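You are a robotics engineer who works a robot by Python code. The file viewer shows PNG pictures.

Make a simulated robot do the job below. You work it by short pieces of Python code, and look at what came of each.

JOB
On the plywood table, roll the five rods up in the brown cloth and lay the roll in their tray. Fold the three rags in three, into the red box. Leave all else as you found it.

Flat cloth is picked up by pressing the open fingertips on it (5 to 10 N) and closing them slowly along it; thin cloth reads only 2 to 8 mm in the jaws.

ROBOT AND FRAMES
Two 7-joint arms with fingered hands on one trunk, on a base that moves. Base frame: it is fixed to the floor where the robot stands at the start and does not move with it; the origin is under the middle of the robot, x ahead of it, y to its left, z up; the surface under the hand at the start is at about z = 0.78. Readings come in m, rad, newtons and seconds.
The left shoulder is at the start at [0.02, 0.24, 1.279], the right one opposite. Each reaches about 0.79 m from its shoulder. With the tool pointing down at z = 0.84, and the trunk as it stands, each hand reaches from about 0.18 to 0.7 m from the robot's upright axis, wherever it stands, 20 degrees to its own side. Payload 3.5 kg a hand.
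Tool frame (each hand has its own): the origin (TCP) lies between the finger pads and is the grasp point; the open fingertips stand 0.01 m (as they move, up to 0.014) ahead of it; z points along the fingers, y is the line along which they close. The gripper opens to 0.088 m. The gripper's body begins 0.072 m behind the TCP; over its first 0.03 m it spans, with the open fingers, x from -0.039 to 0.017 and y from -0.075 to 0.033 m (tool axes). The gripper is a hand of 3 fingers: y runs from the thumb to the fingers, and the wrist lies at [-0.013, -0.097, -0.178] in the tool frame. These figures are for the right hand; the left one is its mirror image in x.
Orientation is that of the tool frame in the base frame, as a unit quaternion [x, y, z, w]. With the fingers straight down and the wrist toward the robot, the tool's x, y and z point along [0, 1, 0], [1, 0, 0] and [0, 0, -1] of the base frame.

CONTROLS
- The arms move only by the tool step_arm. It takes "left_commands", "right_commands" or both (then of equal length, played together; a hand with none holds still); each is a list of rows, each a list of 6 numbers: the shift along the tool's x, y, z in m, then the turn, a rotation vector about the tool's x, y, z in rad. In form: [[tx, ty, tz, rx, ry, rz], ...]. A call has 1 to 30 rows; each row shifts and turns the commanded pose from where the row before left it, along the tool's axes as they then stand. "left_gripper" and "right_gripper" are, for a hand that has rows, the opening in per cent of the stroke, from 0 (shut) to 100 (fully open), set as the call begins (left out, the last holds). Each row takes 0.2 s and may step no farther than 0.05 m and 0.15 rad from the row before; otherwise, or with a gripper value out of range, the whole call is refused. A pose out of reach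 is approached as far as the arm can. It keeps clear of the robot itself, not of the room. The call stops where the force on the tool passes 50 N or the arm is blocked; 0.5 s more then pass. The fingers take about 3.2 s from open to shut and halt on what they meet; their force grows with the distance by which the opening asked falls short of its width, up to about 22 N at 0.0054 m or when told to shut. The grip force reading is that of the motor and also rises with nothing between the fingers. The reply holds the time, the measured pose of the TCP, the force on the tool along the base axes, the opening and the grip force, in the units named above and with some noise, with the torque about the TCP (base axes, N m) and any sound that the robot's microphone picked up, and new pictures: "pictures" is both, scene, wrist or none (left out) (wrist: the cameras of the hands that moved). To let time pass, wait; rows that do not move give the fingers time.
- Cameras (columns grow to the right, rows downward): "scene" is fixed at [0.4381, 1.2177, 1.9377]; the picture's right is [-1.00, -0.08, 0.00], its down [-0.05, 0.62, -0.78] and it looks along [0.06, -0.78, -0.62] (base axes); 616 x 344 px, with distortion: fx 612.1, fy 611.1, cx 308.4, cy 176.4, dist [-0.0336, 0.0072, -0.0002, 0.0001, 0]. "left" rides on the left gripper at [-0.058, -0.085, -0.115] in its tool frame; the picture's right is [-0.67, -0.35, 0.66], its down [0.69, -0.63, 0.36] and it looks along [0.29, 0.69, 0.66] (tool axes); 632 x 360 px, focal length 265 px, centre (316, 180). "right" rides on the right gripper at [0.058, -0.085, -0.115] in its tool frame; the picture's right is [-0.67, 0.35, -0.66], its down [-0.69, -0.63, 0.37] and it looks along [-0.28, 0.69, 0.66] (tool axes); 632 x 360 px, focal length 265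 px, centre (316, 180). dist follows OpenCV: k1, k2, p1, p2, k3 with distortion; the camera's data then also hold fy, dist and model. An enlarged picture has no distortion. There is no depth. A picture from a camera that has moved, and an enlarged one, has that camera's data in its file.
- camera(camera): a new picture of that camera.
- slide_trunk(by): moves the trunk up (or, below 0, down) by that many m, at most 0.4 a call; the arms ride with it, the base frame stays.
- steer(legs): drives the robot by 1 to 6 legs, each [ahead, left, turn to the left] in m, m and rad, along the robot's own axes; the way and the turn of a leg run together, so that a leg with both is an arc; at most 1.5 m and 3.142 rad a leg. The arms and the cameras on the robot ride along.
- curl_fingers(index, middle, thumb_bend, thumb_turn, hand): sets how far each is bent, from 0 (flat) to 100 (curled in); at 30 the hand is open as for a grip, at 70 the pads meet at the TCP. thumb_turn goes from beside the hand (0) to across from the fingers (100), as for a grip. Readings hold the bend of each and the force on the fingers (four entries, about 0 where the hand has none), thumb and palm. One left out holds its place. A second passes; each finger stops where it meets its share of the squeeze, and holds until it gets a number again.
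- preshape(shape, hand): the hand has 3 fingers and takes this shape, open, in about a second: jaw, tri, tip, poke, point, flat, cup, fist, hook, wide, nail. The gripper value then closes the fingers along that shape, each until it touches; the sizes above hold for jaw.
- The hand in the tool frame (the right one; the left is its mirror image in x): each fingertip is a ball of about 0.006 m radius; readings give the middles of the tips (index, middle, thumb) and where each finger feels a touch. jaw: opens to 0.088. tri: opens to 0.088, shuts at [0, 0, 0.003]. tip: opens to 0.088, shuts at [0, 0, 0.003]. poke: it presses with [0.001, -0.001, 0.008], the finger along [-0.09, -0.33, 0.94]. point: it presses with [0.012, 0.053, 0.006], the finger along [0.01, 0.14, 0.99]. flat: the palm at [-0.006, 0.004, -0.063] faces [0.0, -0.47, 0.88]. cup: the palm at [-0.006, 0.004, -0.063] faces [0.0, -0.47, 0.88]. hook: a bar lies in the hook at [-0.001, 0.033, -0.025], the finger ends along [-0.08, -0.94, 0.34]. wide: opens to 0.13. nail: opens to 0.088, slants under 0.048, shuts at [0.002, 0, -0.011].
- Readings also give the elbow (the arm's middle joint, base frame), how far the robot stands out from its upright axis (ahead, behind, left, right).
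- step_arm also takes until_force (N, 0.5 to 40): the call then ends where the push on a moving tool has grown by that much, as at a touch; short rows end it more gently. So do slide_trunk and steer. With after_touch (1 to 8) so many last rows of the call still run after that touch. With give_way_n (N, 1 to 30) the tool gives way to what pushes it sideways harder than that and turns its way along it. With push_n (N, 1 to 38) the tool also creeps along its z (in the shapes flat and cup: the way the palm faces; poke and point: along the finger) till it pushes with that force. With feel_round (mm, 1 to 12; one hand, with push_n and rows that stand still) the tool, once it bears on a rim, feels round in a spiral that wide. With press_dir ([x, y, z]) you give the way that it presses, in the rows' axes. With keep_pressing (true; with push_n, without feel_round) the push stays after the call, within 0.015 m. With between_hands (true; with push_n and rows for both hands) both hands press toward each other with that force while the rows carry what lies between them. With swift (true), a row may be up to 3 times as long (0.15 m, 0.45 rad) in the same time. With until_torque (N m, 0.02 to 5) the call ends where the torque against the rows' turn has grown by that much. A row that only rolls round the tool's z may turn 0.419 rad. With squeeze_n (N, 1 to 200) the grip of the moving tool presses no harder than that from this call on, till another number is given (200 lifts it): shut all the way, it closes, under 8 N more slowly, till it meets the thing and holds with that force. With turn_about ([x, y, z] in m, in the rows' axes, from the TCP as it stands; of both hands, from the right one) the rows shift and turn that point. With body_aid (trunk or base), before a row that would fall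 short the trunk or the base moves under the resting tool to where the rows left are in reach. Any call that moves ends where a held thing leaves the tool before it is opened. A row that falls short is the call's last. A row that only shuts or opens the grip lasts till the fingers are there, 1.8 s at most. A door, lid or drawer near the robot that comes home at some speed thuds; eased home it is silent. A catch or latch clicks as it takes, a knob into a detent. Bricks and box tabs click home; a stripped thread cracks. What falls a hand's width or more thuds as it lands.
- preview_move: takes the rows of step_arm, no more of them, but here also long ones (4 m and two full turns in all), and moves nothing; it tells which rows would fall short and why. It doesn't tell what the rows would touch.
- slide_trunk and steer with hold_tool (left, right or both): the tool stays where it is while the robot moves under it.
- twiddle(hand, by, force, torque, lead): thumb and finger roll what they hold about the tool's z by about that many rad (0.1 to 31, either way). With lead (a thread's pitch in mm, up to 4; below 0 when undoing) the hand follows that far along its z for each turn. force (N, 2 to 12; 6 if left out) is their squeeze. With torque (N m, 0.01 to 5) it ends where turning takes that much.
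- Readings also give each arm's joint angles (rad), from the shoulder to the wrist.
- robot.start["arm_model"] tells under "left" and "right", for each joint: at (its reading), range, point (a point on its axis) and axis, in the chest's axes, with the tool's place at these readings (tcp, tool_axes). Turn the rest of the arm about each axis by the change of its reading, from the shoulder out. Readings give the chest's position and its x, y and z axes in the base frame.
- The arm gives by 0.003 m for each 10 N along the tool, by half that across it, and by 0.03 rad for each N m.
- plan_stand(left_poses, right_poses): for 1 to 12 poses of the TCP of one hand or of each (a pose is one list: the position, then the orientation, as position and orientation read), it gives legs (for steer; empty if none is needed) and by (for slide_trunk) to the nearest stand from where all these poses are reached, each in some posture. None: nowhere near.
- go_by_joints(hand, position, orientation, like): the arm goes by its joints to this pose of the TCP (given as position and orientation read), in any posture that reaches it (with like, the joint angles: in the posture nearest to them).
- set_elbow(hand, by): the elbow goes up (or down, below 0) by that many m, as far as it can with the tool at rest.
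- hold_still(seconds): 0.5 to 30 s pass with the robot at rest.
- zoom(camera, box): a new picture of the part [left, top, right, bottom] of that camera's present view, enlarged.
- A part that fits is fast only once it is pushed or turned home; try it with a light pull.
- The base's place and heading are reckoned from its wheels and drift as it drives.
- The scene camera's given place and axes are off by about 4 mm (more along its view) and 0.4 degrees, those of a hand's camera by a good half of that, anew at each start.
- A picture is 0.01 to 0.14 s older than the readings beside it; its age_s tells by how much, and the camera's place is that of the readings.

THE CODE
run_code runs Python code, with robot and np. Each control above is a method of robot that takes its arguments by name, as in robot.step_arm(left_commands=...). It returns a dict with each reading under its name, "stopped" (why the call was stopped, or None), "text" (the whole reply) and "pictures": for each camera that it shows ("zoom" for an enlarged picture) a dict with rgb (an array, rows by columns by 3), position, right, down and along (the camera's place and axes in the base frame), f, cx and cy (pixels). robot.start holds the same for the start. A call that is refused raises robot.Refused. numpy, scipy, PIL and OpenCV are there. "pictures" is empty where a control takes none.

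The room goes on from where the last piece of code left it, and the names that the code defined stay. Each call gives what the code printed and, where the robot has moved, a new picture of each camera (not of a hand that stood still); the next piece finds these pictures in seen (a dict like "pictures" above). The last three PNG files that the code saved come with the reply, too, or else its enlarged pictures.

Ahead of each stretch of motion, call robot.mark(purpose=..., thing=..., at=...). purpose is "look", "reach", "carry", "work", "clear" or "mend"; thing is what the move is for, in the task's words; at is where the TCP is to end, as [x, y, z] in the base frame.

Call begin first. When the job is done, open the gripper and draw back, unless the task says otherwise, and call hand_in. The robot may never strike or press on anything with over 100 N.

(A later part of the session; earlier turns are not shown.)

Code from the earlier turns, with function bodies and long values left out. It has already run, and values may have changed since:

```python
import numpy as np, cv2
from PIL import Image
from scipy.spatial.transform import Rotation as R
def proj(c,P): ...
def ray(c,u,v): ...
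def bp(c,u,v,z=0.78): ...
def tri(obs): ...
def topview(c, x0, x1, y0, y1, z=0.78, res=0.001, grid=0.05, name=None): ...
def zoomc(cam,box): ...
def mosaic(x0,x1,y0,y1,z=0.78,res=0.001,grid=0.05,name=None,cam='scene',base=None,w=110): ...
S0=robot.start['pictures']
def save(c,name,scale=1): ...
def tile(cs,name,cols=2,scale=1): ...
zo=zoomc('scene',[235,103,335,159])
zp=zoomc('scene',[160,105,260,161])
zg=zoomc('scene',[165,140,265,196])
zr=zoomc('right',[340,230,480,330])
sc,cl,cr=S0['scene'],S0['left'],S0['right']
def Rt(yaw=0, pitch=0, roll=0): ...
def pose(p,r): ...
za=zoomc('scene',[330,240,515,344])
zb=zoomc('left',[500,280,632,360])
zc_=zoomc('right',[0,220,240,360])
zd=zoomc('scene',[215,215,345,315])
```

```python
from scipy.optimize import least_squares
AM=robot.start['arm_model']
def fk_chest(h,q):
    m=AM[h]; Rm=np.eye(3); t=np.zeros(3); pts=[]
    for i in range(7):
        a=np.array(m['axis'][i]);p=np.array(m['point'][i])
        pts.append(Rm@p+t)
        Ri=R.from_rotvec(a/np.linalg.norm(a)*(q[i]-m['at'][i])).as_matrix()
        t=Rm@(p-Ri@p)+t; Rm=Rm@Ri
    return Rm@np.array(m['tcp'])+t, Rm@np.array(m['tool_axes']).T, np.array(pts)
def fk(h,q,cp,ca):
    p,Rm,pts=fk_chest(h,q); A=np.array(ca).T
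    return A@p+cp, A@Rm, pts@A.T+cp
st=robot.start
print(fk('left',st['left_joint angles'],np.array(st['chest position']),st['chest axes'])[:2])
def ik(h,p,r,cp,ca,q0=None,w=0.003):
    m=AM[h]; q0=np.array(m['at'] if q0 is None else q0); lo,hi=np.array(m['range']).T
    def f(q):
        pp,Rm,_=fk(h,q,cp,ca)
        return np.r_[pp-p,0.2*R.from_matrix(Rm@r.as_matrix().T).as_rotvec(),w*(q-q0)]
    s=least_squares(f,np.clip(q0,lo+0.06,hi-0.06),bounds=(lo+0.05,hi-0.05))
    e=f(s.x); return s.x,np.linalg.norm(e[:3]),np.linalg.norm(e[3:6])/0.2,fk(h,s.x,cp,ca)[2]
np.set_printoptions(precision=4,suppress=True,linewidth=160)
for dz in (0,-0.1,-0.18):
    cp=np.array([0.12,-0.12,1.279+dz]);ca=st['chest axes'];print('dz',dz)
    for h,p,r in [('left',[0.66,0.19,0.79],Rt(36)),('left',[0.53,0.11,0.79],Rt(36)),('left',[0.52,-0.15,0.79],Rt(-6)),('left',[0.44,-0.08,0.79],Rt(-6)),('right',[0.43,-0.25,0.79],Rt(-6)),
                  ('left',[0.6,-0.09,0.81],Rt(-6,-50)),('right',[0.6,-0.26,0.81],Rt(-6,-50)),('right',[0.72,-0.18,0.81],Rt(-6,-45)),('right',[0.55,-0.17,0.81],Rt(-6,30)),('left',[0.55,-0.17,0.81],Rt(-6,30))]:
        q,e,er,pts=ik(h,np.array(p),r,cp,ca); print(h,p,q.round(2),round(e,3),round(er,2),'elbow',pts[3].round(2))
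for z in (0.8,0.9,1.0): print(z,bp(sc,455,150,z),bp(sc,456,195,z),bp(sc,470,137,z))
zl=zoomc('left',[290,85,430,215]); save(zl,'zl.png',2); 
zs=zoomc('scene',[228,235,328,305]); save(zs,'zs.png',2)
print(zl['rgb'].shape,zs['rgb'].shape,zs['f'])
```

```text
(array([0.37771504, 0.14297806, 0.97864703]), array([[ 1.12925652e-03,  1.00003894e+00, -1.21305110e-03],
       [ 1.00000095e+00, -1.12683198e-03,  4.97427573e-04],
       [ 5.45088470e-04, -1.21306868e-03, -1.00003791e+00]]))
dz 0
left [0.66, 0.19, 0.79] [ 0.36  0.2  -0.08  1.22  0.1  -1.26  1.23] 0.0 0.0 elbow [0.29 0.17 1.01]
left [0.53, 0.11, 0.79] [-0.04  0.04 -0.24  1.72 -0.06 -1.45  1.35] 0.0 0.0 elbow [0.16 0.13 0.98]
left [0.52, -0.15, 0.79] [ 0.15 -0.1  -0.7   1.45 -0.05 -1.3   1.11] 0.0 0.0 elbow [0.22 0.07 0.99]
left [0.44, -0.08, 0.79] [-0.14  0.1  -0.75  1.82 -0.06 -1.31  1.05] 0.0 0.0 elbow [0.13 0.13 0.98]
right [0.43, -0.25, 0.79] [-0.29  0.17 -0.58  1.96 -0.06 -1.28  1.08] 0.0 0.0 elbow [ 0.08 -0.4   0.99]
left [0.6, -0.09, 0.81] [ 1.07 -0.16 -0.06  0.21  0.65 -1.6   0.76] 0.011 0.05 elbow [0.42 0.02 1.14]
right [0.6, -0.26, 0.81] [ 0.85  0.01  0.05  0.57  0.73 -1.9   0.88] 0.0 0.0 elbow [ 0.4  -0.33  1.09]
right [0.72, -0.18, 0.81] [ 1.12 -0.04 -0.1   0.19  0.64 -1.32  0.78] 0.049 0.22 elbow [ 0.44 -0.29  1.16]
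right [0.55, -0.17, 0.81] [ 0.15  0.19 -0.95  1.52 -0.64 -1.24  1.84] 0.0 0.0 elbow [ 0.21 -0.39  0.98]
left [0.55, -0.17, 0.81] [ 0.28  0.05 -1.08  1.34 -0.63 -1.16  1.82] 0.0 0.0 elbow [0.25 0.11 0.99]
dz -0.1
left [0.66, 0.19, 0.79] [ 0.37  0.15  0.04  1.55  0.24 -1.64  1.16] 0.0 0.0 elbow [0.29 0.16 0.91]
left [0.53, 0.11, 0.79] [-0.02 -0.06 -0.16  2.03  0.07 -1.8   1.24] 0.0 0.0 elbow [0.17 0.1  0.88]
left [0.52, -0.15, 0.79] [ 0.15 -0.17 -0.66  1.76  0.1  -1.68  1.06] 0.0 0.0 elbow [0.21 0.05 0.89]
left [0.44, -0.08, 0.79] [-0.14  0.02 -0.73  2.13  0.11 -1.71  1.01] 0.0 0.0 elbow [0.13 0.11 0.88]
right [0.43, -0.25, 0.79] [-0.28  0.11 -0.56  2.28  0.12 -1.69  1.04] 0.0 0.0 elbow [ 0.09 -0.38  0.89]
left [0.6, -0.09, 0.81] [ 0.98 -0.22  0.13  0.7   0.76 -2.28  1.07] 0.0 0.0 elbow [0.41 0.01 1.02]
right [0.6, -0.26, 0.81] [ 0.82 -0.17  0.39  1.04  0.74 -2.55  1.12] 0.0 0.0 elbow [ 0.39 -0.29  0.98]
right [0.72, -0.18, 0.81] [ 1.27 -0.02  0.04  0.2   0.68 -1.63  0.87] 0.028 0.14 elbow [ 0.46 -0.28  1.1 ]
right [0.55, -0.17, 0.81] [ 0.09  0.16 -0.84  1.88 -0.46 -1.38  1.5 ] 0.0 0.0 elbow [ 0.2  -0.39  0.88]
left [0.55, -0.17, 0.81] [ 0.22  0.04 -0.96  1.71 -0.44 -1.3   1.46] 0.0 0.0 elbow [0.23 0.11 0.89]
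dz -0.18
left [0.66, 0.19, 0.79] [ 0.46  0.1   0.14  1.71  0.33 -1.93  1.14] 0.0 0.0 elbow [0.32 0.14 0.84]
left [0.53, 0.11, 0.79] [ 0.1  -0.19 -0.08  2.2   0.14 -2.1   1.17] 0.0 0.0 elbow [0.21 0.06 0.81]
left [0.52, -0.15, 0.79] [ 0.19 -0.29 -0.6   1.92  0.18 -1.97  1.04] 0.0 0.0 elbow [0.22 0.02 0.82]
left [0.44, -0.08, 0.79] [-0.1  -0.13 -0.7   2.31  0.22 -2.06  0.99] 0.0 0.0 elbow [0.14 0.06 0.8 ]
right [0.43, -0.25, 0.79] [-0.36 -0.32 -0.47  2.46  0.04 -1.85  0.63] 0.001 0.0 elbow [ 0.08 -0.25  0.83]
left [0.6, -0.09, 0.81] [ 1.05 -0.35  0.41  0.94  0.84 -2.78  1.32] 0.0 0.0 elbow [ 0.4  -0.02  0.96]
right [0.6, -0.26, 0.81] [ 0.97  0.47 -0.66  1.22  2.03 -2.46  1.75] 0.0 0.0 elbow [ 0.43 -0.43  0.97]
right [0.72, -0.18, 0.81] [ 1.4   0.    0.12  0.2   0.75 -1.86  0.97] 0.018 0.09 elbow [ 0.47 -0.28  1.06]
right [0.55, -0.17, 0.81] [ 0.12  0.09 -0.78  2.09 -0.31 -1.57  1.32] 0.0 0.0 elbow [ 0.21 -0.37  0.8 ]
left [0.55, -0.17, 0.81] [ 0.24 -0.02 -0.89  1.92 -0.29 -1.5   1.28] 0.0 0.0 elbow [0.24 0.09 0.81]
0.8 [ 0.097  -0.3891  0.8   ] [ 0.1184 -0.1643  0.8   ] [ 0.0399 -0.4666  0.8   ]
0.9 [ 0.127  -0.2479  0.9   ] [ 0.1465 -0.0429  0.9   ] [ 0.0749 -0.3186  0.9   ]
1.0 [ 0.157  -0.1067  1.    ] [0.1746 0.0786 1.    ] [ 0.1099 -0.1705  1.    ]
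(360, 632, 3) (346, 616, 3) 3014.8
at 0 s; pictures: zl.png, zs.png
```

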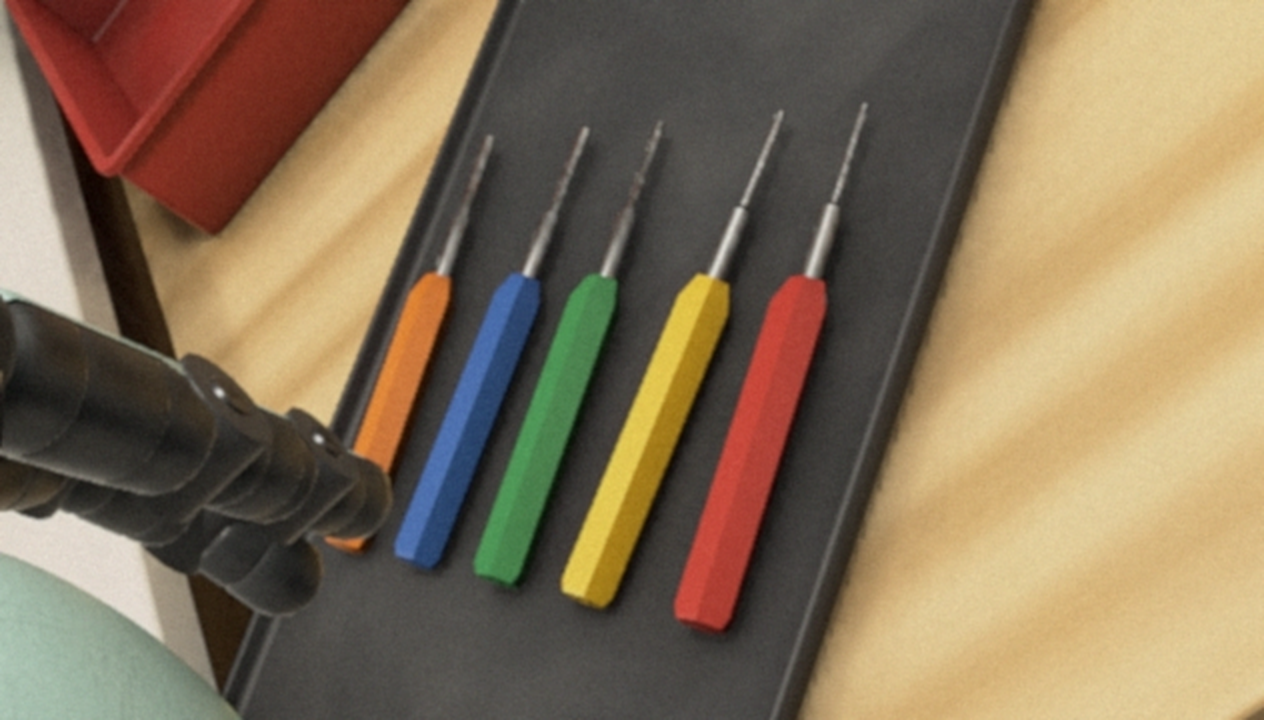

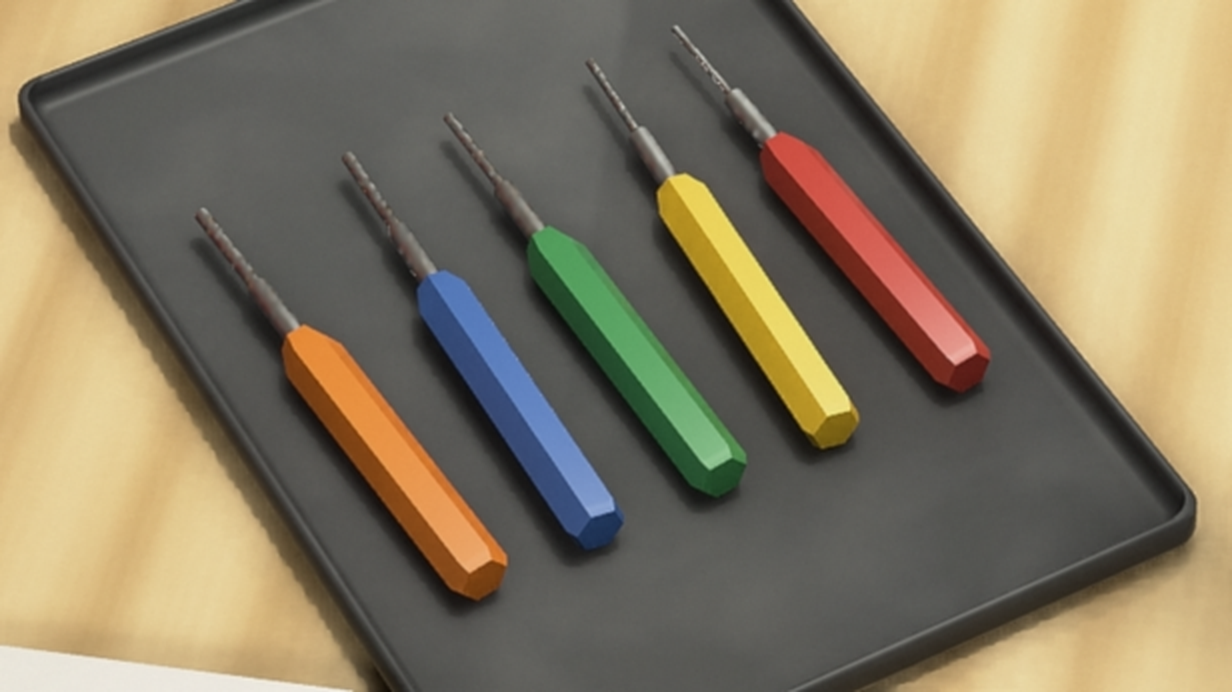

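```python
L={'orange':((490,136),(442,274),(346,538)),'blue':((585,127),(529,275),(416,556)),'green':((660,123),(607,277),(497,573)),'yellow':((780,111),(715,277),(587,595)),'red':((865,103),(813,278),(701,617))}
Sx={'orange':((201,211),(295,330),(486,579)),'blue':((348,155),(432,276),(601,529)),'green':((449,116),(539,231),(724,478)),'yellow':((590,62),(671,179),(836,429)),'red':((675,28),(771,137),(968,373))}
rods={}
for k in L:
    ps=[tri([(zl,a[0]/2,a[1]/2),(zs,b[0]/2,b[1]/2)]) for a,b in zip(L[k],Sx[k])]
    rods[k]=[p[0] for p in ps]
    d=ps[0][0]-ps[2][0]
    print(k,[p[0] for p in ps],[float(p[1][0]) for p in ps],'len',np.linalg.norm(d).round(4),'handle',np.linalg.norm(ps[1][0]-ps[2][0]).round(4),'ang',np.degrees(np.arctan2(d[1],d[0])).round(1))
print('w',np.linalg.norm(bp(zl,695/2,505/2,0.785)-bp(zl,758/2,520/2,0.785)))

STATE=dict(robot.start)
def upd(r):
    global STATE
    for k,v in r.items():
        if k not in('pictures',): STATE[k]=v
    return r
def cur(h): return np.array(STATE[h+'_position']),R.from_quat(STATE[h+'_orientation'])
def ypr(r):
    B=R.from_matrix(np.array([[0,1,0],[1,0,0],[0,0,-1.]]).T)
    a=(r*B.inv()).as_euler('ZYX',degrees=True); return np.array([a[0],-a[1],a[2]])
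def brief(r,hs=('left','right')):
    print('t',r.get('time_s'),'stopped',r.get('stopped'))
    for h in hs:
        if h+'_position' in r:
            print(' ',h,np.array(r[h+'_position']),'ypr',ypr(R.from_quat(r[h+'_orientation'])).round(1),'F',r.get(h+'_contact_force'),'gap',r.get(h+'_finger_gap'),'gf',r.get(h+'_gripper_force'),'ff',r.get(h+'_finger forces'),'elb',r.get(h+'_elbow'))
    known=('time_s','left_','right_','trunk travel','robot x','stands out','chest')
    for ln in r['text'].split('\n'):
        if ln and not ln.startswith(known): print('  >>',ln)
def to_rows(p0,r0,poses):
    rows=[];p,r=np.array(p0,float),r0
    for q,s in poses:
        q=np.array(q,float)
        rows.append([float(x) for x in np.r_[r.inv().apply(q-p),(r.inv()*s).as_rotvec()]]);p,r=q,s
    return rows
def seg(a,b,n):
    (p,r),(q,s)=a,b; p=np.array(p,float);q=np.array(q,float); rv=(r.inv()*s).as_rotvec()
    return [(p+(q-p)*t,r*R.from_rotvec(rv*t)) for t in np.arange(1,n+1)/n]
def nseg(a,b,ds=0.04,da=0.13):
    return max(1,int(np.ceil(max(np.linalg.norm(np.array(b[0])-np.array(a[0]))/ds,(a[1].inv()*b[1]).magnitude()/da)-1e-9)))
def build(ways,smooth=1):
    # ways: {hand:[(p,r[,ds])...]} with equally many way points; gives poses per row
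    hs=list(ways); last={h:cur(h) for h in hs}; out={h:[] for h in hs}
    for i in range(len(ways[hs[0]])):
        n=max(nseg(last[h],ways[h][i][:2],*(ways[h][i][2:])) for h in hs)
        for h in hs:
            out[h]+=seg(last[h],ways[h][i][:2],n); last[h]=(np.array(ways[h][i][0],float),ways[h][i][1])
    for h in hs:
        for _ in range(smooth):
            P=np.array([cur(h)[0]]+[p for p,_ in out[h]]); Q=P.copy()
            Q[1:-1]=0.25*P[:-2]+0.5*P[1:-1]+0.25*P[2:]
            out[h]=[(q,o[1]) for q,o in zip(Q[1:],out[h])]
    return out
def play(out,grip={},hold=0,show=True,preview=False,**kw):
    hs=list(out); rows={h:to_rows(*cur(h),out[h])+[[0.]*6]*hold for h in hs}
    n=len(rows[hs[0]])
    if preview:
        r=robot.preview_move(**{h+'_commands':rows[h][:30] for h in hs}); print(n,'rows;',r['text']); return r
    for i in range(0,n,30):
        a={h+'_commands':rows[h][i:i+30] for h in hs}
        if i==0: a.update({h+'_gripper':float(g) for h,g in grip.items()})
        r=upd(robot.step_arm(**a,**kw))
        if r['stopped']: break
    if show: brief(r,hs)
    return r
def go(left=None,right=None,smooth=1,**kw):
    ways={h:w for h,w in (('left',left),('right',right)) if w}
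    return play(build(ways,smooth),**kw)
def still(hs,n,grip={},show=True,**kw):
    if isinstance(hs,str): hs=[hs]
    a={h+'_commands':[[0.]*6]*n for h in hs}; a.update({h+'_gripper':float(g) for h,g in grip.items()})
    r=upd(robot.step_arm(**a,**kw))
    if show: brief(r,hs)
    return r
def pct(w): return float(np.clip(w/0.088*100,0,100))
def mark(p,t,at): robot.mark(purpose=p,thing=t,at=[round(float(x),4) for x in at])
def cam(n): return robot.camera(camera=n)['pictures'][n]
def tips(h):
    p,r=cur(h); return r.apply(np.array(STATE[h+'_fingertips']))+p
```

```text
orange [array([0.7151, 0.1129, 0.7846]), array([0.6829, 0.1546, 0.7852]), array([0.6239, 0.2321, 0.7853])] [0.0007, 0.0001, 0.0019] len 0.15 handle 0.0974 ang -52.6
blue [array([0.6797, 0.0889, 0.7846]), array([0.6504, 0.1324, 0.7848]), array([0.5969, 0.2139, 0.7847])] [0.0011, 0.0002, 0.0013] len 0.1499 handle 0.0975 ang -56.5
green [array([0.6546, 0.0723, 0.7843]), array([0.6243, 0.1145, 0.7848]), array([0.5682, 0.1944, 0.7846])] [0.0008, 0.0002, 0.0016] len 0.1496 handle 0.0976 ang -54.7
yellow [array([0.6196, 0.0481, 0.7841]), array([0.5919, 0.0924, 0.7847]), array([0.541 , 0.1756, 0.7837])] [0.0012, 0.0001, 0.0008] len 0.1498 handle 0.0976 ang -58.4
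red [array([0.598 , 0.0328, 0.7837]), array([0.5668, 0.0745, 0.7842]), array([0.5093, 0.1539, 0.7842])] [0.0012, 0.0002, 0.0014] len 0.1501 handle 0.098 ang -53.8
w 0.020137939966837774
at 0 s; pictures: none, as the robot has not moved
```

```python
mark('reach','rods',[0.52,0.02,0.877])
r=upd(robot.steer(legs=[[0.14,-0.12,0.0]])); brief(r); print(r['robot x, y, heading'])
if not r['stopped']:
    r=upd(robot.slide_trunk(by=-0.11,hold_tool='right')); brief(r)
print({k:STATE[k] for k in ('robot x, y, heading','chest position','chest axes','stands out','trunk travel left (down, up)')})
```

```text
t 2.1 stopped None
  left [0.518  0.021  0.9775] ypr [-0.2 -0.2  0.1] F [-0.3, 0.4, -0.3] gap 0.0877 gf 0.0 ff [0.1, 0.0, 0.0, 0.0, 0.0, 0.1] elb [0.195, 0.076, 0.982]
  right [ 0.5901 -0.3124  0.949 ] ypr [ 0.  -0.1  0.1] F [-0.3, 0.8, -0.2] gap 0.0877 gf 0.1 ff [0.0, 0.0, 0.0, 0.1, 0.0, 0.0] elb [0.245, -0.375, 0.989]
[0.14, -0.1223, -0.006]
t 4.4 stopped None
  left [0.5168 0.0222 0.8683] ypr [-0.2 -0.2 -0. ] F [0.4, 0.2, -0.3] gap 0.0877 gf 0.0 ff [0.1, 0.1, 0.0, 0.1, 0.0, 0.0] elb [0.239, 0.173, 0.871]
  right [ 0.5893 -0.3108  0.9509] ypr [ 0. -0.  0.] F [-0.4, 0.4, 1.3] gap 0.0877 gf 0.1 ff [0.2, 0.0, 0.0, 0.1, 0.0, 0.0] elb [0.321, -0.29, 0.901]
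{'robot x, y, heading': [0.1398, -0.1222, -0.006], 'chest position': [0.1463, -0.1197, 1.168], 'chest axes': [[0.9928, -0.0014, -0.1197], [0.0014, 1.0, -0.0003], [0.1197, 0.0001, 0.9928]], 'stands out': [0.52, 0.24, 0.36, 0.31], 'trunk travel left (down, up)': [-0.244, 0.211]}
at 4 s; pictures: scene, right, left
```

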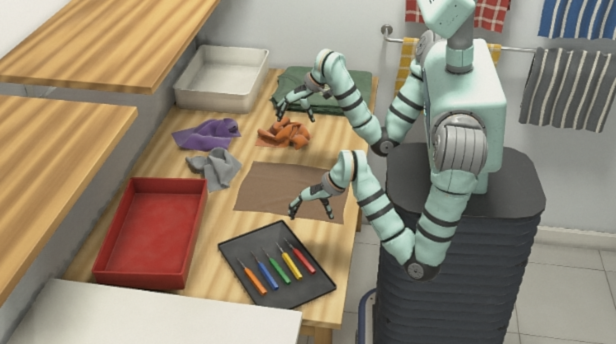

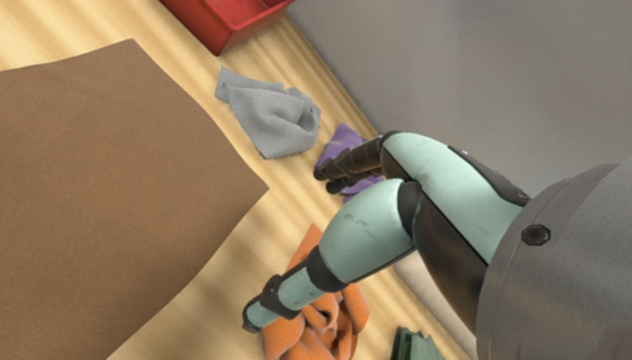

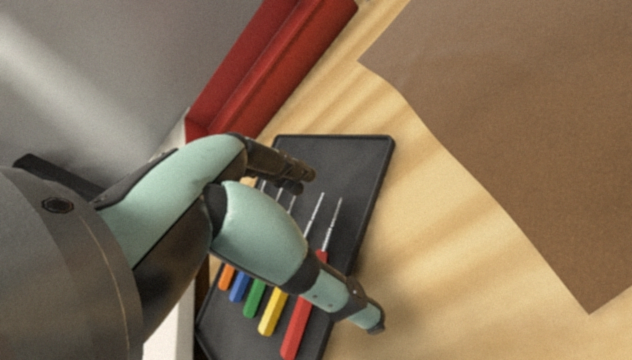

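```python
S1=dict(seen)
topview(S1['left'],0.40,0.85,-0.15,0.25,z=0.7845,res=0.0005,name='tl.png')
print('cloth near-left',bp(S1['left'],591,315,0.776),'far-left',bp(S1['left'],357,62,0.776),bp(S1['right'],133,39,0.776),'far right',bp(S1['right'],269,188,0.776))
print(tri([(S1['left'],357,62),(S1['right'],133,39)]))
for n,(u,v) in {'nl':(343,224.5),'nr':(353,172),'fr':(253,160.5),'fl':(233.5,209.5)}.items(): print(n,bp(sc,u,v,0.776))
zl=zoomc('left',[200,170,400,360]); im=zl['rgb'].copy()
for k in rods:
    for p in rods[k]:
        u,v=proj(zl,p); cv2.circle(im,(int(round(u)),int(round(v))),2,(255,255,255),-1)
Image.fromarray(im).resize((1264,720)).save('zl.png')
```

```text
cloth near-left [ 0.4335 -0.0441  0.776 ] far-left [ 0.7495 -0.0792  0.776 ] [ 0.7541 -0.0814  0.776 ] far right [ 0.7312 -0.3218  0.776 ]
(array([ 0.7566, -0.0798,  0.7722]), [np.float64(0.0007), np.float64(0.0007)])
nl [ 0.4402 -0.0397  0.776 ]
nr [ 0.4175 -0.2806  0.776 ]
fr [ 0.7344 -0.3153  0.776 ]
fl [ 0.7552 -0.0783  0.776 ]
at 4 s; pictures: tl.png, zl.png
```

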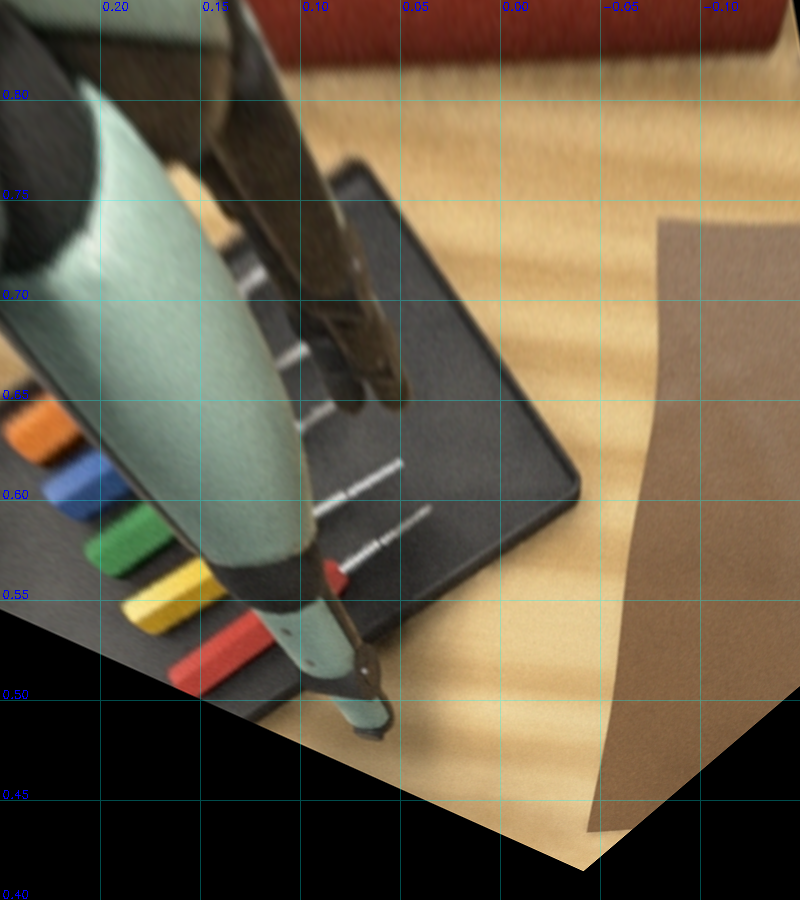

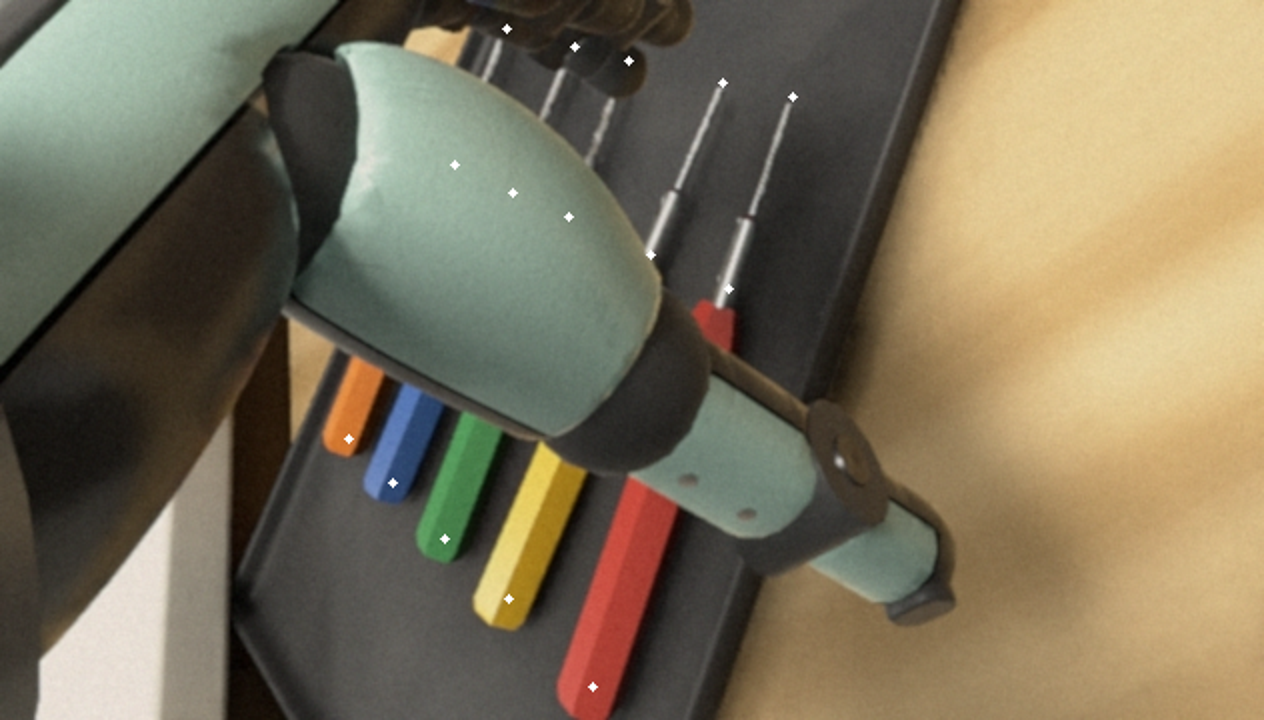

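```python
off=np.array([-0.0018,0.0025,0])
def rodgrip(k):
    t,s,b=rods[k]; d=(t-b)/np.linalg.norm(t-b)
    return b+off+d*0.055, np.degrees(np.arctan2(d[1],d[0]))+90
g,yaw=rodgrip('red'); print(g,yaw)
tgt=np.array([g[0],g[1],0.822])
mark('reach','red rod',tgt)
wl=[(tgt+[-0.004,-0.01,0.025],Rt(yaw-5),0.02,0.08),(tgt,Rt(yaw),0.01)]
wr=[([0.485,-0.375,0.925],Rt(25)),([0.47,-0.385,0.92],Rt(30))]
o=build({'left':wl,'right':wr}); play(o,preview=True)
r=play(o,grip={'left':pct(0.029)})
print(STATE['left_fingertips'],tips('left'))
```

```text
[0.54  0.112 0.784] 36.216725862099146
10 rows; every row is in reach
left fingertips at the last pose, as now bent (base frame): [[0.582, 0.137, 0.821], [0.575, 0.149, 0.82], [0.5, 0.082, 0.822]]
right fingertips at the last pose, as now bent (base frame): [[0.509, -0.357, 0.918], [0.517, -0.368, 0.917], [0.426, -0.411, 0.919]]
t 8.6 stopped None
  left [0.5401 0.1115 0.823 ] ypr [36.1  0.2  0.1] F [-0.4, -0.2, -1.3] gap 0.0278 gf 0.0 ff [0.0, 0.1, 0.1, 0.0, 0.0, 0.1] elb [0.224, 0.179, 0.869]
  right [ 0.4717 -0.3874  0.9177] ypr [30.  -0.1  0.2] F [0.1, 0.3, 0.8] gap 0.0877 gf 0.0 ff [0.0, 0.1, 0.0, 0.1, 0.0, 0.1] elb [0.188, -0.644, 1.058]
  >> left joints allow a turn about the tool's z of: [5.76, -0.524]
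  >> right joints allow a turn about the tool's z of: [0.0, -4.538]
[[-0.0044, 0.0197, 0.0032], [0.0086, 0.0202, 0.0034], [0.0, -0.0212, 0.003]] [[0.5586 0.1196 0.8199]
 [0.5514 0.1304 0.8197]
 [0.523  0.099  0.8199]]
at 9 s; pictures: scene, right, left
```

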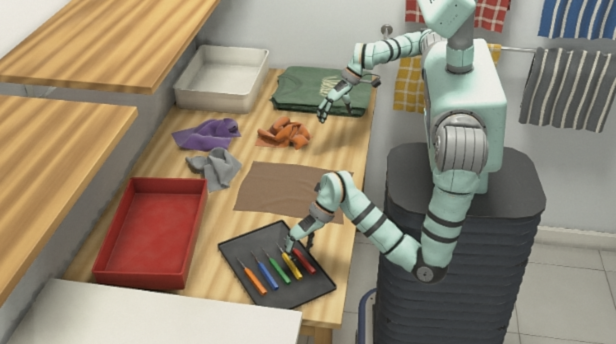

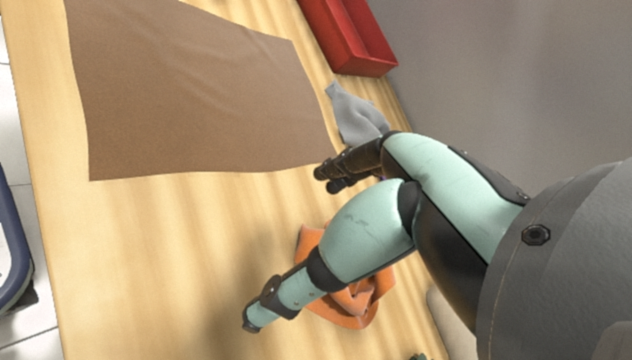

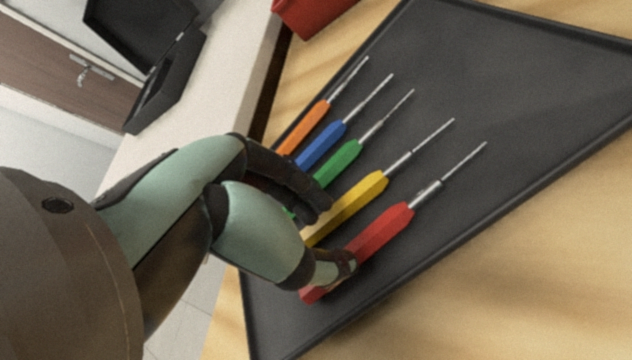

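```python
cl2=seen['left']; cr2=seen['right']
zl=zoomc('left',[270,40,520,320]); im=cv2.resize(zl['rgb'],None,fx=2,fy=2,interpolation=cv2.INTER_CUBIC)
def dots(c,im,P,col=(255,255,255),s=2):
    for p in np.atleast_2d(P):
        u,v=(proj(c,p)+0.5)*s-0.5; cv2.circle(im,(int(round(u)),int(round(v))),2,col,-1)
for k in rods: dots(zl,im,np.array(rods[k])+off)
dots(zl,im,tips('left'),(0,255,0))
Image.fromarray(im).save('zl.png')
topview(cr2,0.38,0.80,-0.36,0.0,z=0.7755,res=0.0005,name='tr.png');
print(STATE['right_joint angles'])
```

```text
[-0.056, 1.218, 0.003, 2.513, 1.381, -1.342, 0.745]
at 9 s; pictures: zl.png, tr.png
```

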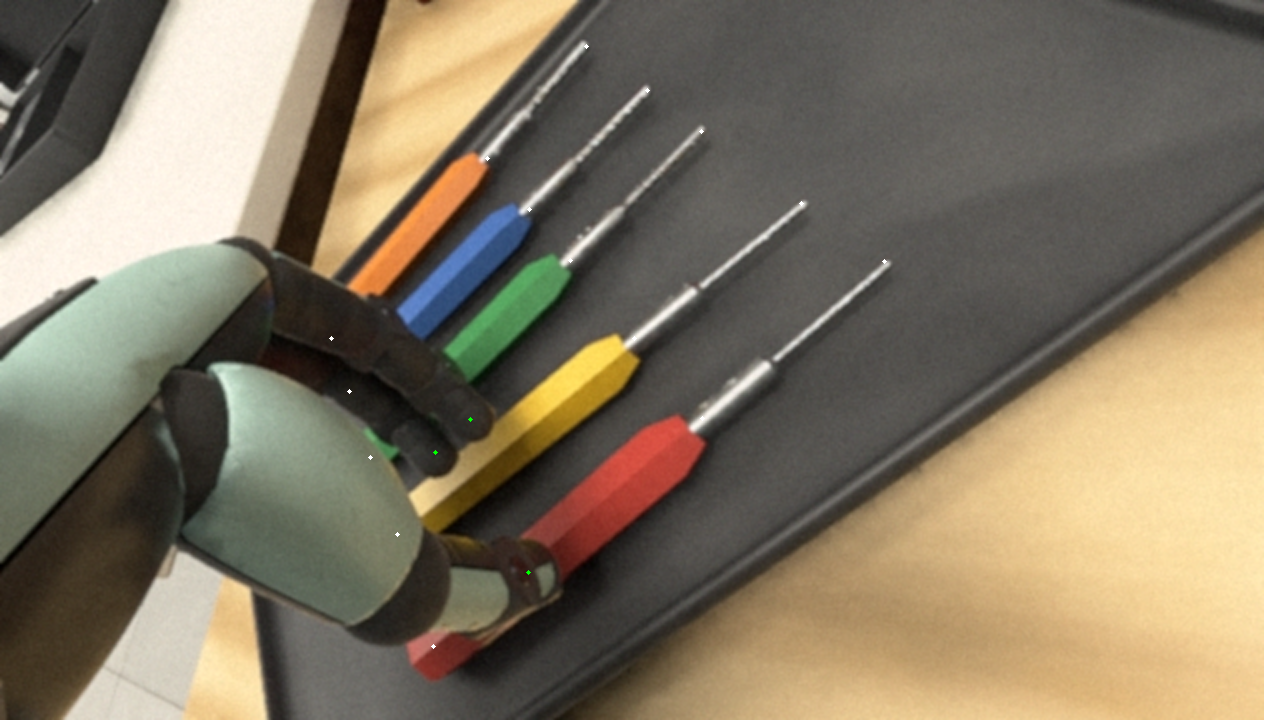

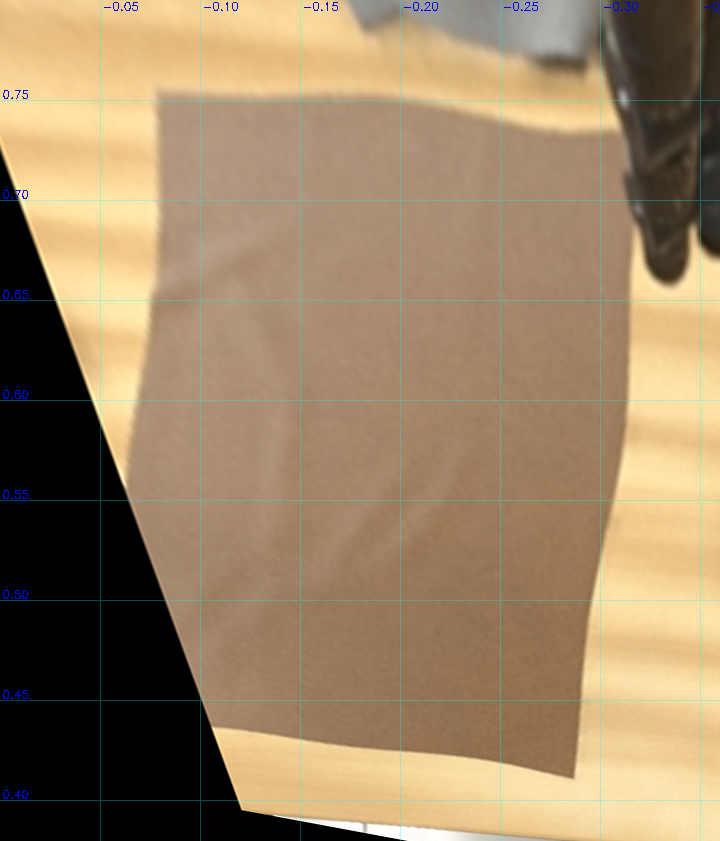

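```python
g,yaw=rodgrip('red')
tgt=np.array([g[0],g[1],0.7885])
mark('reach','red rod',tgt)
r=go(left=[([g[0],g[1],0.802],Rt(yaw),0.012),(tgt,Rt(yaw),0.007)],grip={'left':pct(0.0245)},smooth=0)
r=still('left',1,grip={'left':pct(0.006)},squeeze_n=10)
print(STATE['left_fingertips'])
```

```text
t 9.8 stopped None
  left [0.5389 0.1117 0.7933] ypr [36.3 -0.3 -0. ] F [-2.3, -1.6, 14.6] gap 0.0248 gf 0.1 ff [0.5, 1.6, 0.0, 0.0, 12.5, 0.0] elb [0.216, 0.193, 0.871]
  >> left joints allow a turn about the tool's z of: [5.76, -0.698]
t 11.5 stopped None
  left [0.5385 0.1109 0.7933] ypr [36.1 -0.5 -0.3] F [-3.0, -2.6, 12.6] gap 0.01 gf 10.4 ff [7.6, 2.8, 0.0, 0.1, 20.9, 0.0] elb [0.216, 0.192, 0.871]
  >> left joints allow a turn about the tool's z of: [5.76, -0.698]
[[-0.0046, 0.0079, 0.0033], [0.0087, 0.0078, 0.0033], [0.0005, -0.0157, 0.0023]]
at 12 s; pictures: scene, left
```

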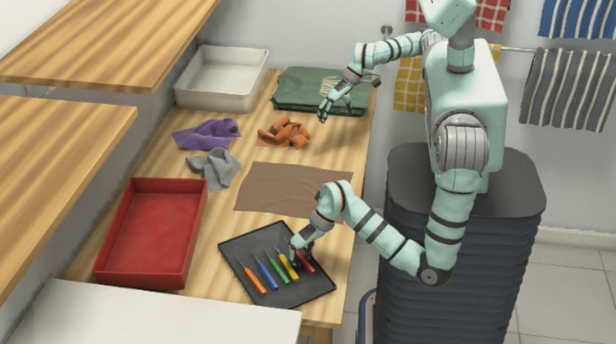

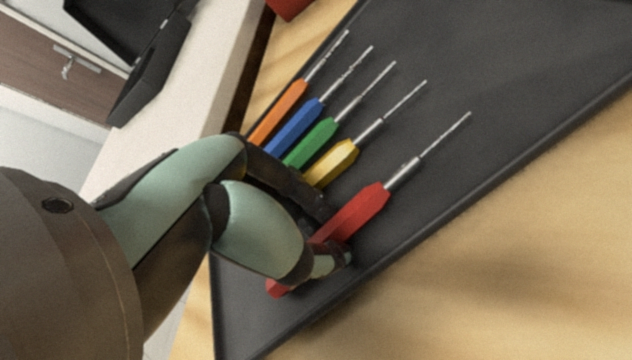

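```python
zl=zoomc('left',[250,160,430,310]); im=cv2.resize(zl['rgb'],None,fx=2,fy=2,interpolation=cv2.INTER_CUBIC)
dots(zl,im,np.array(rods['red'])+off); dots(zl,im,tips('left'),(0,255,0))
Image.fromarray(im).save('zl.png')
zs=zoomc('scene',[265,225,345,285]); im=cv2.resize(zs['rgb'],None,fx=2,fy=2,interpolation=cv2.INTER_CUBIC); dots(zs,im,tips('left')-off,(0,255,0)); Image.fromarray(im).save('zs.png')
print(r['text'])
```

```text
time_s: 11.5
left_position: [0.5385, 0.1109, 0.7933]
left_orientation: [0.453, 0.891, -0.005, 0.0]
left_contact_force: [-3.0, -2.6, 12.6]
left_mean force: [-2.68, -2.7, 13.41]
left_moment: [0.12, 0.0, 0.15]
left_finger_gap: 0.01
left_gripper_force: 10.4
left_shape: jaw
left_bend: [69.0, 68.0, 62.0, 100.0]
left_finger forces: [7.6, 2.8, 0.0, 0.1, 20.9, 0.0]
left_fingertips: [[-0.0046, 0.0079, 0.0033], [0.0087, 0.0078, 0.0033], [0.0005, -0.0157, 0.0023]]
left_touch: [[-0.0051, 0.0052, 0.005], [0.0088, 0.0036, 0.0032], [-0.0011, -0.0161, 0.0076]]
left_joint angles: [0.122, 0.278, -0.333, 2.14, 0.436, -2.107, 1.693]
left_elbow: [0.216, 0.192, 0.871]
right_position: [0.4705, -0.388, 0.9179]
right_orientation: [0.5, 0.866, 0.001, -0.002]
right_contact_force: [0.7, 0.5, -0.4]
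right_mean force: [0.68, 0.46, -0.46]
right_moment: [-0.03, -0.04, 0.01]
right_finger_gap: 0.0877
right_gripper_force: 0.1
right_shape: jaw
right_bend: [30.0, 30.0, 30.0, 97.0]
right_finger forces: [0.0, 0.0, 0.0, 0.0, 0.0, 0.0]
right_fingertips: [[0.0047, 0.0489, 0.0021], [-0.0089, 0.0499, 0.003], [-0.0002, -0.0502, 0.0014]]
right_joint angles: [-0.052, 1.218, 0.0, 2.512, 1.381, -1.342, 0.747]
right_elbow: [0.189, -0.643, 1.057]
left joints allow a turn about the tool's z of: [5.76, -0.698]
trunk travel left (down, up): [-0.244, 0.211]
robot x, y, heading: [0.1398, -0.1222, -0.006]
stands out: [0.44, 0.24, 0.38, 0.6]
chest position: [0.1439, -0.1221, 1.1674]
chest axes: [[0.993, -0.0012, -0.1181], [0.0014, 1.0, 0.0019], [0.1181, -0.002, 0.993]]
at 12 s; pictures: zl.png, zs.png
```

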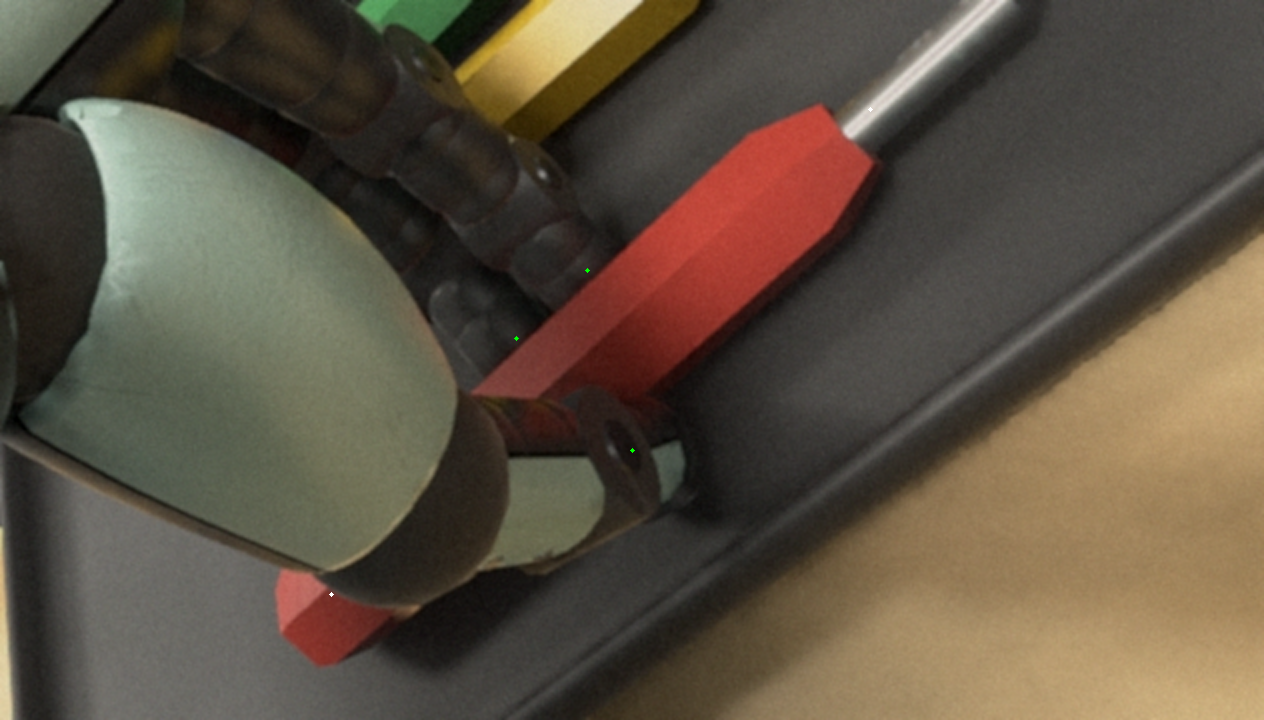

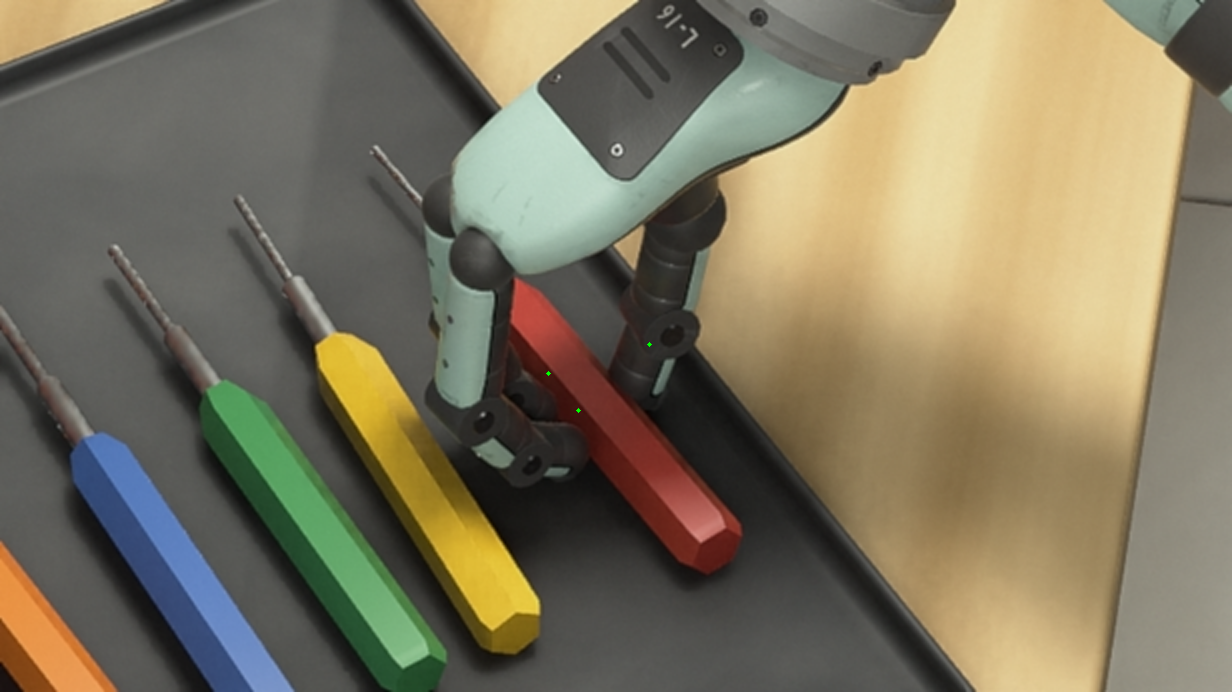

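```python
cl3=seen['left']
tile([cv2.resize(c['rgb'][y0:y0+180,x0:x0+210],None,fx=4,fy=4,interpolation=cv2.INTER_CUBIC) for c,x0,y0 in ((cl2,300,40),(cl3,300,15))],'a.png')
tile([cv2.resize(c['rgb'][y0:y0+180,x0:x0+210],None,fx=4,fy=4,interpolation=cv2.INTER_CUBIC) for c,x0,y0 in ((S1['left'],200,170),(S0['left'],290,60))],'b.png')
```

```text
at 12 s; pictures: a.png, b.png
```

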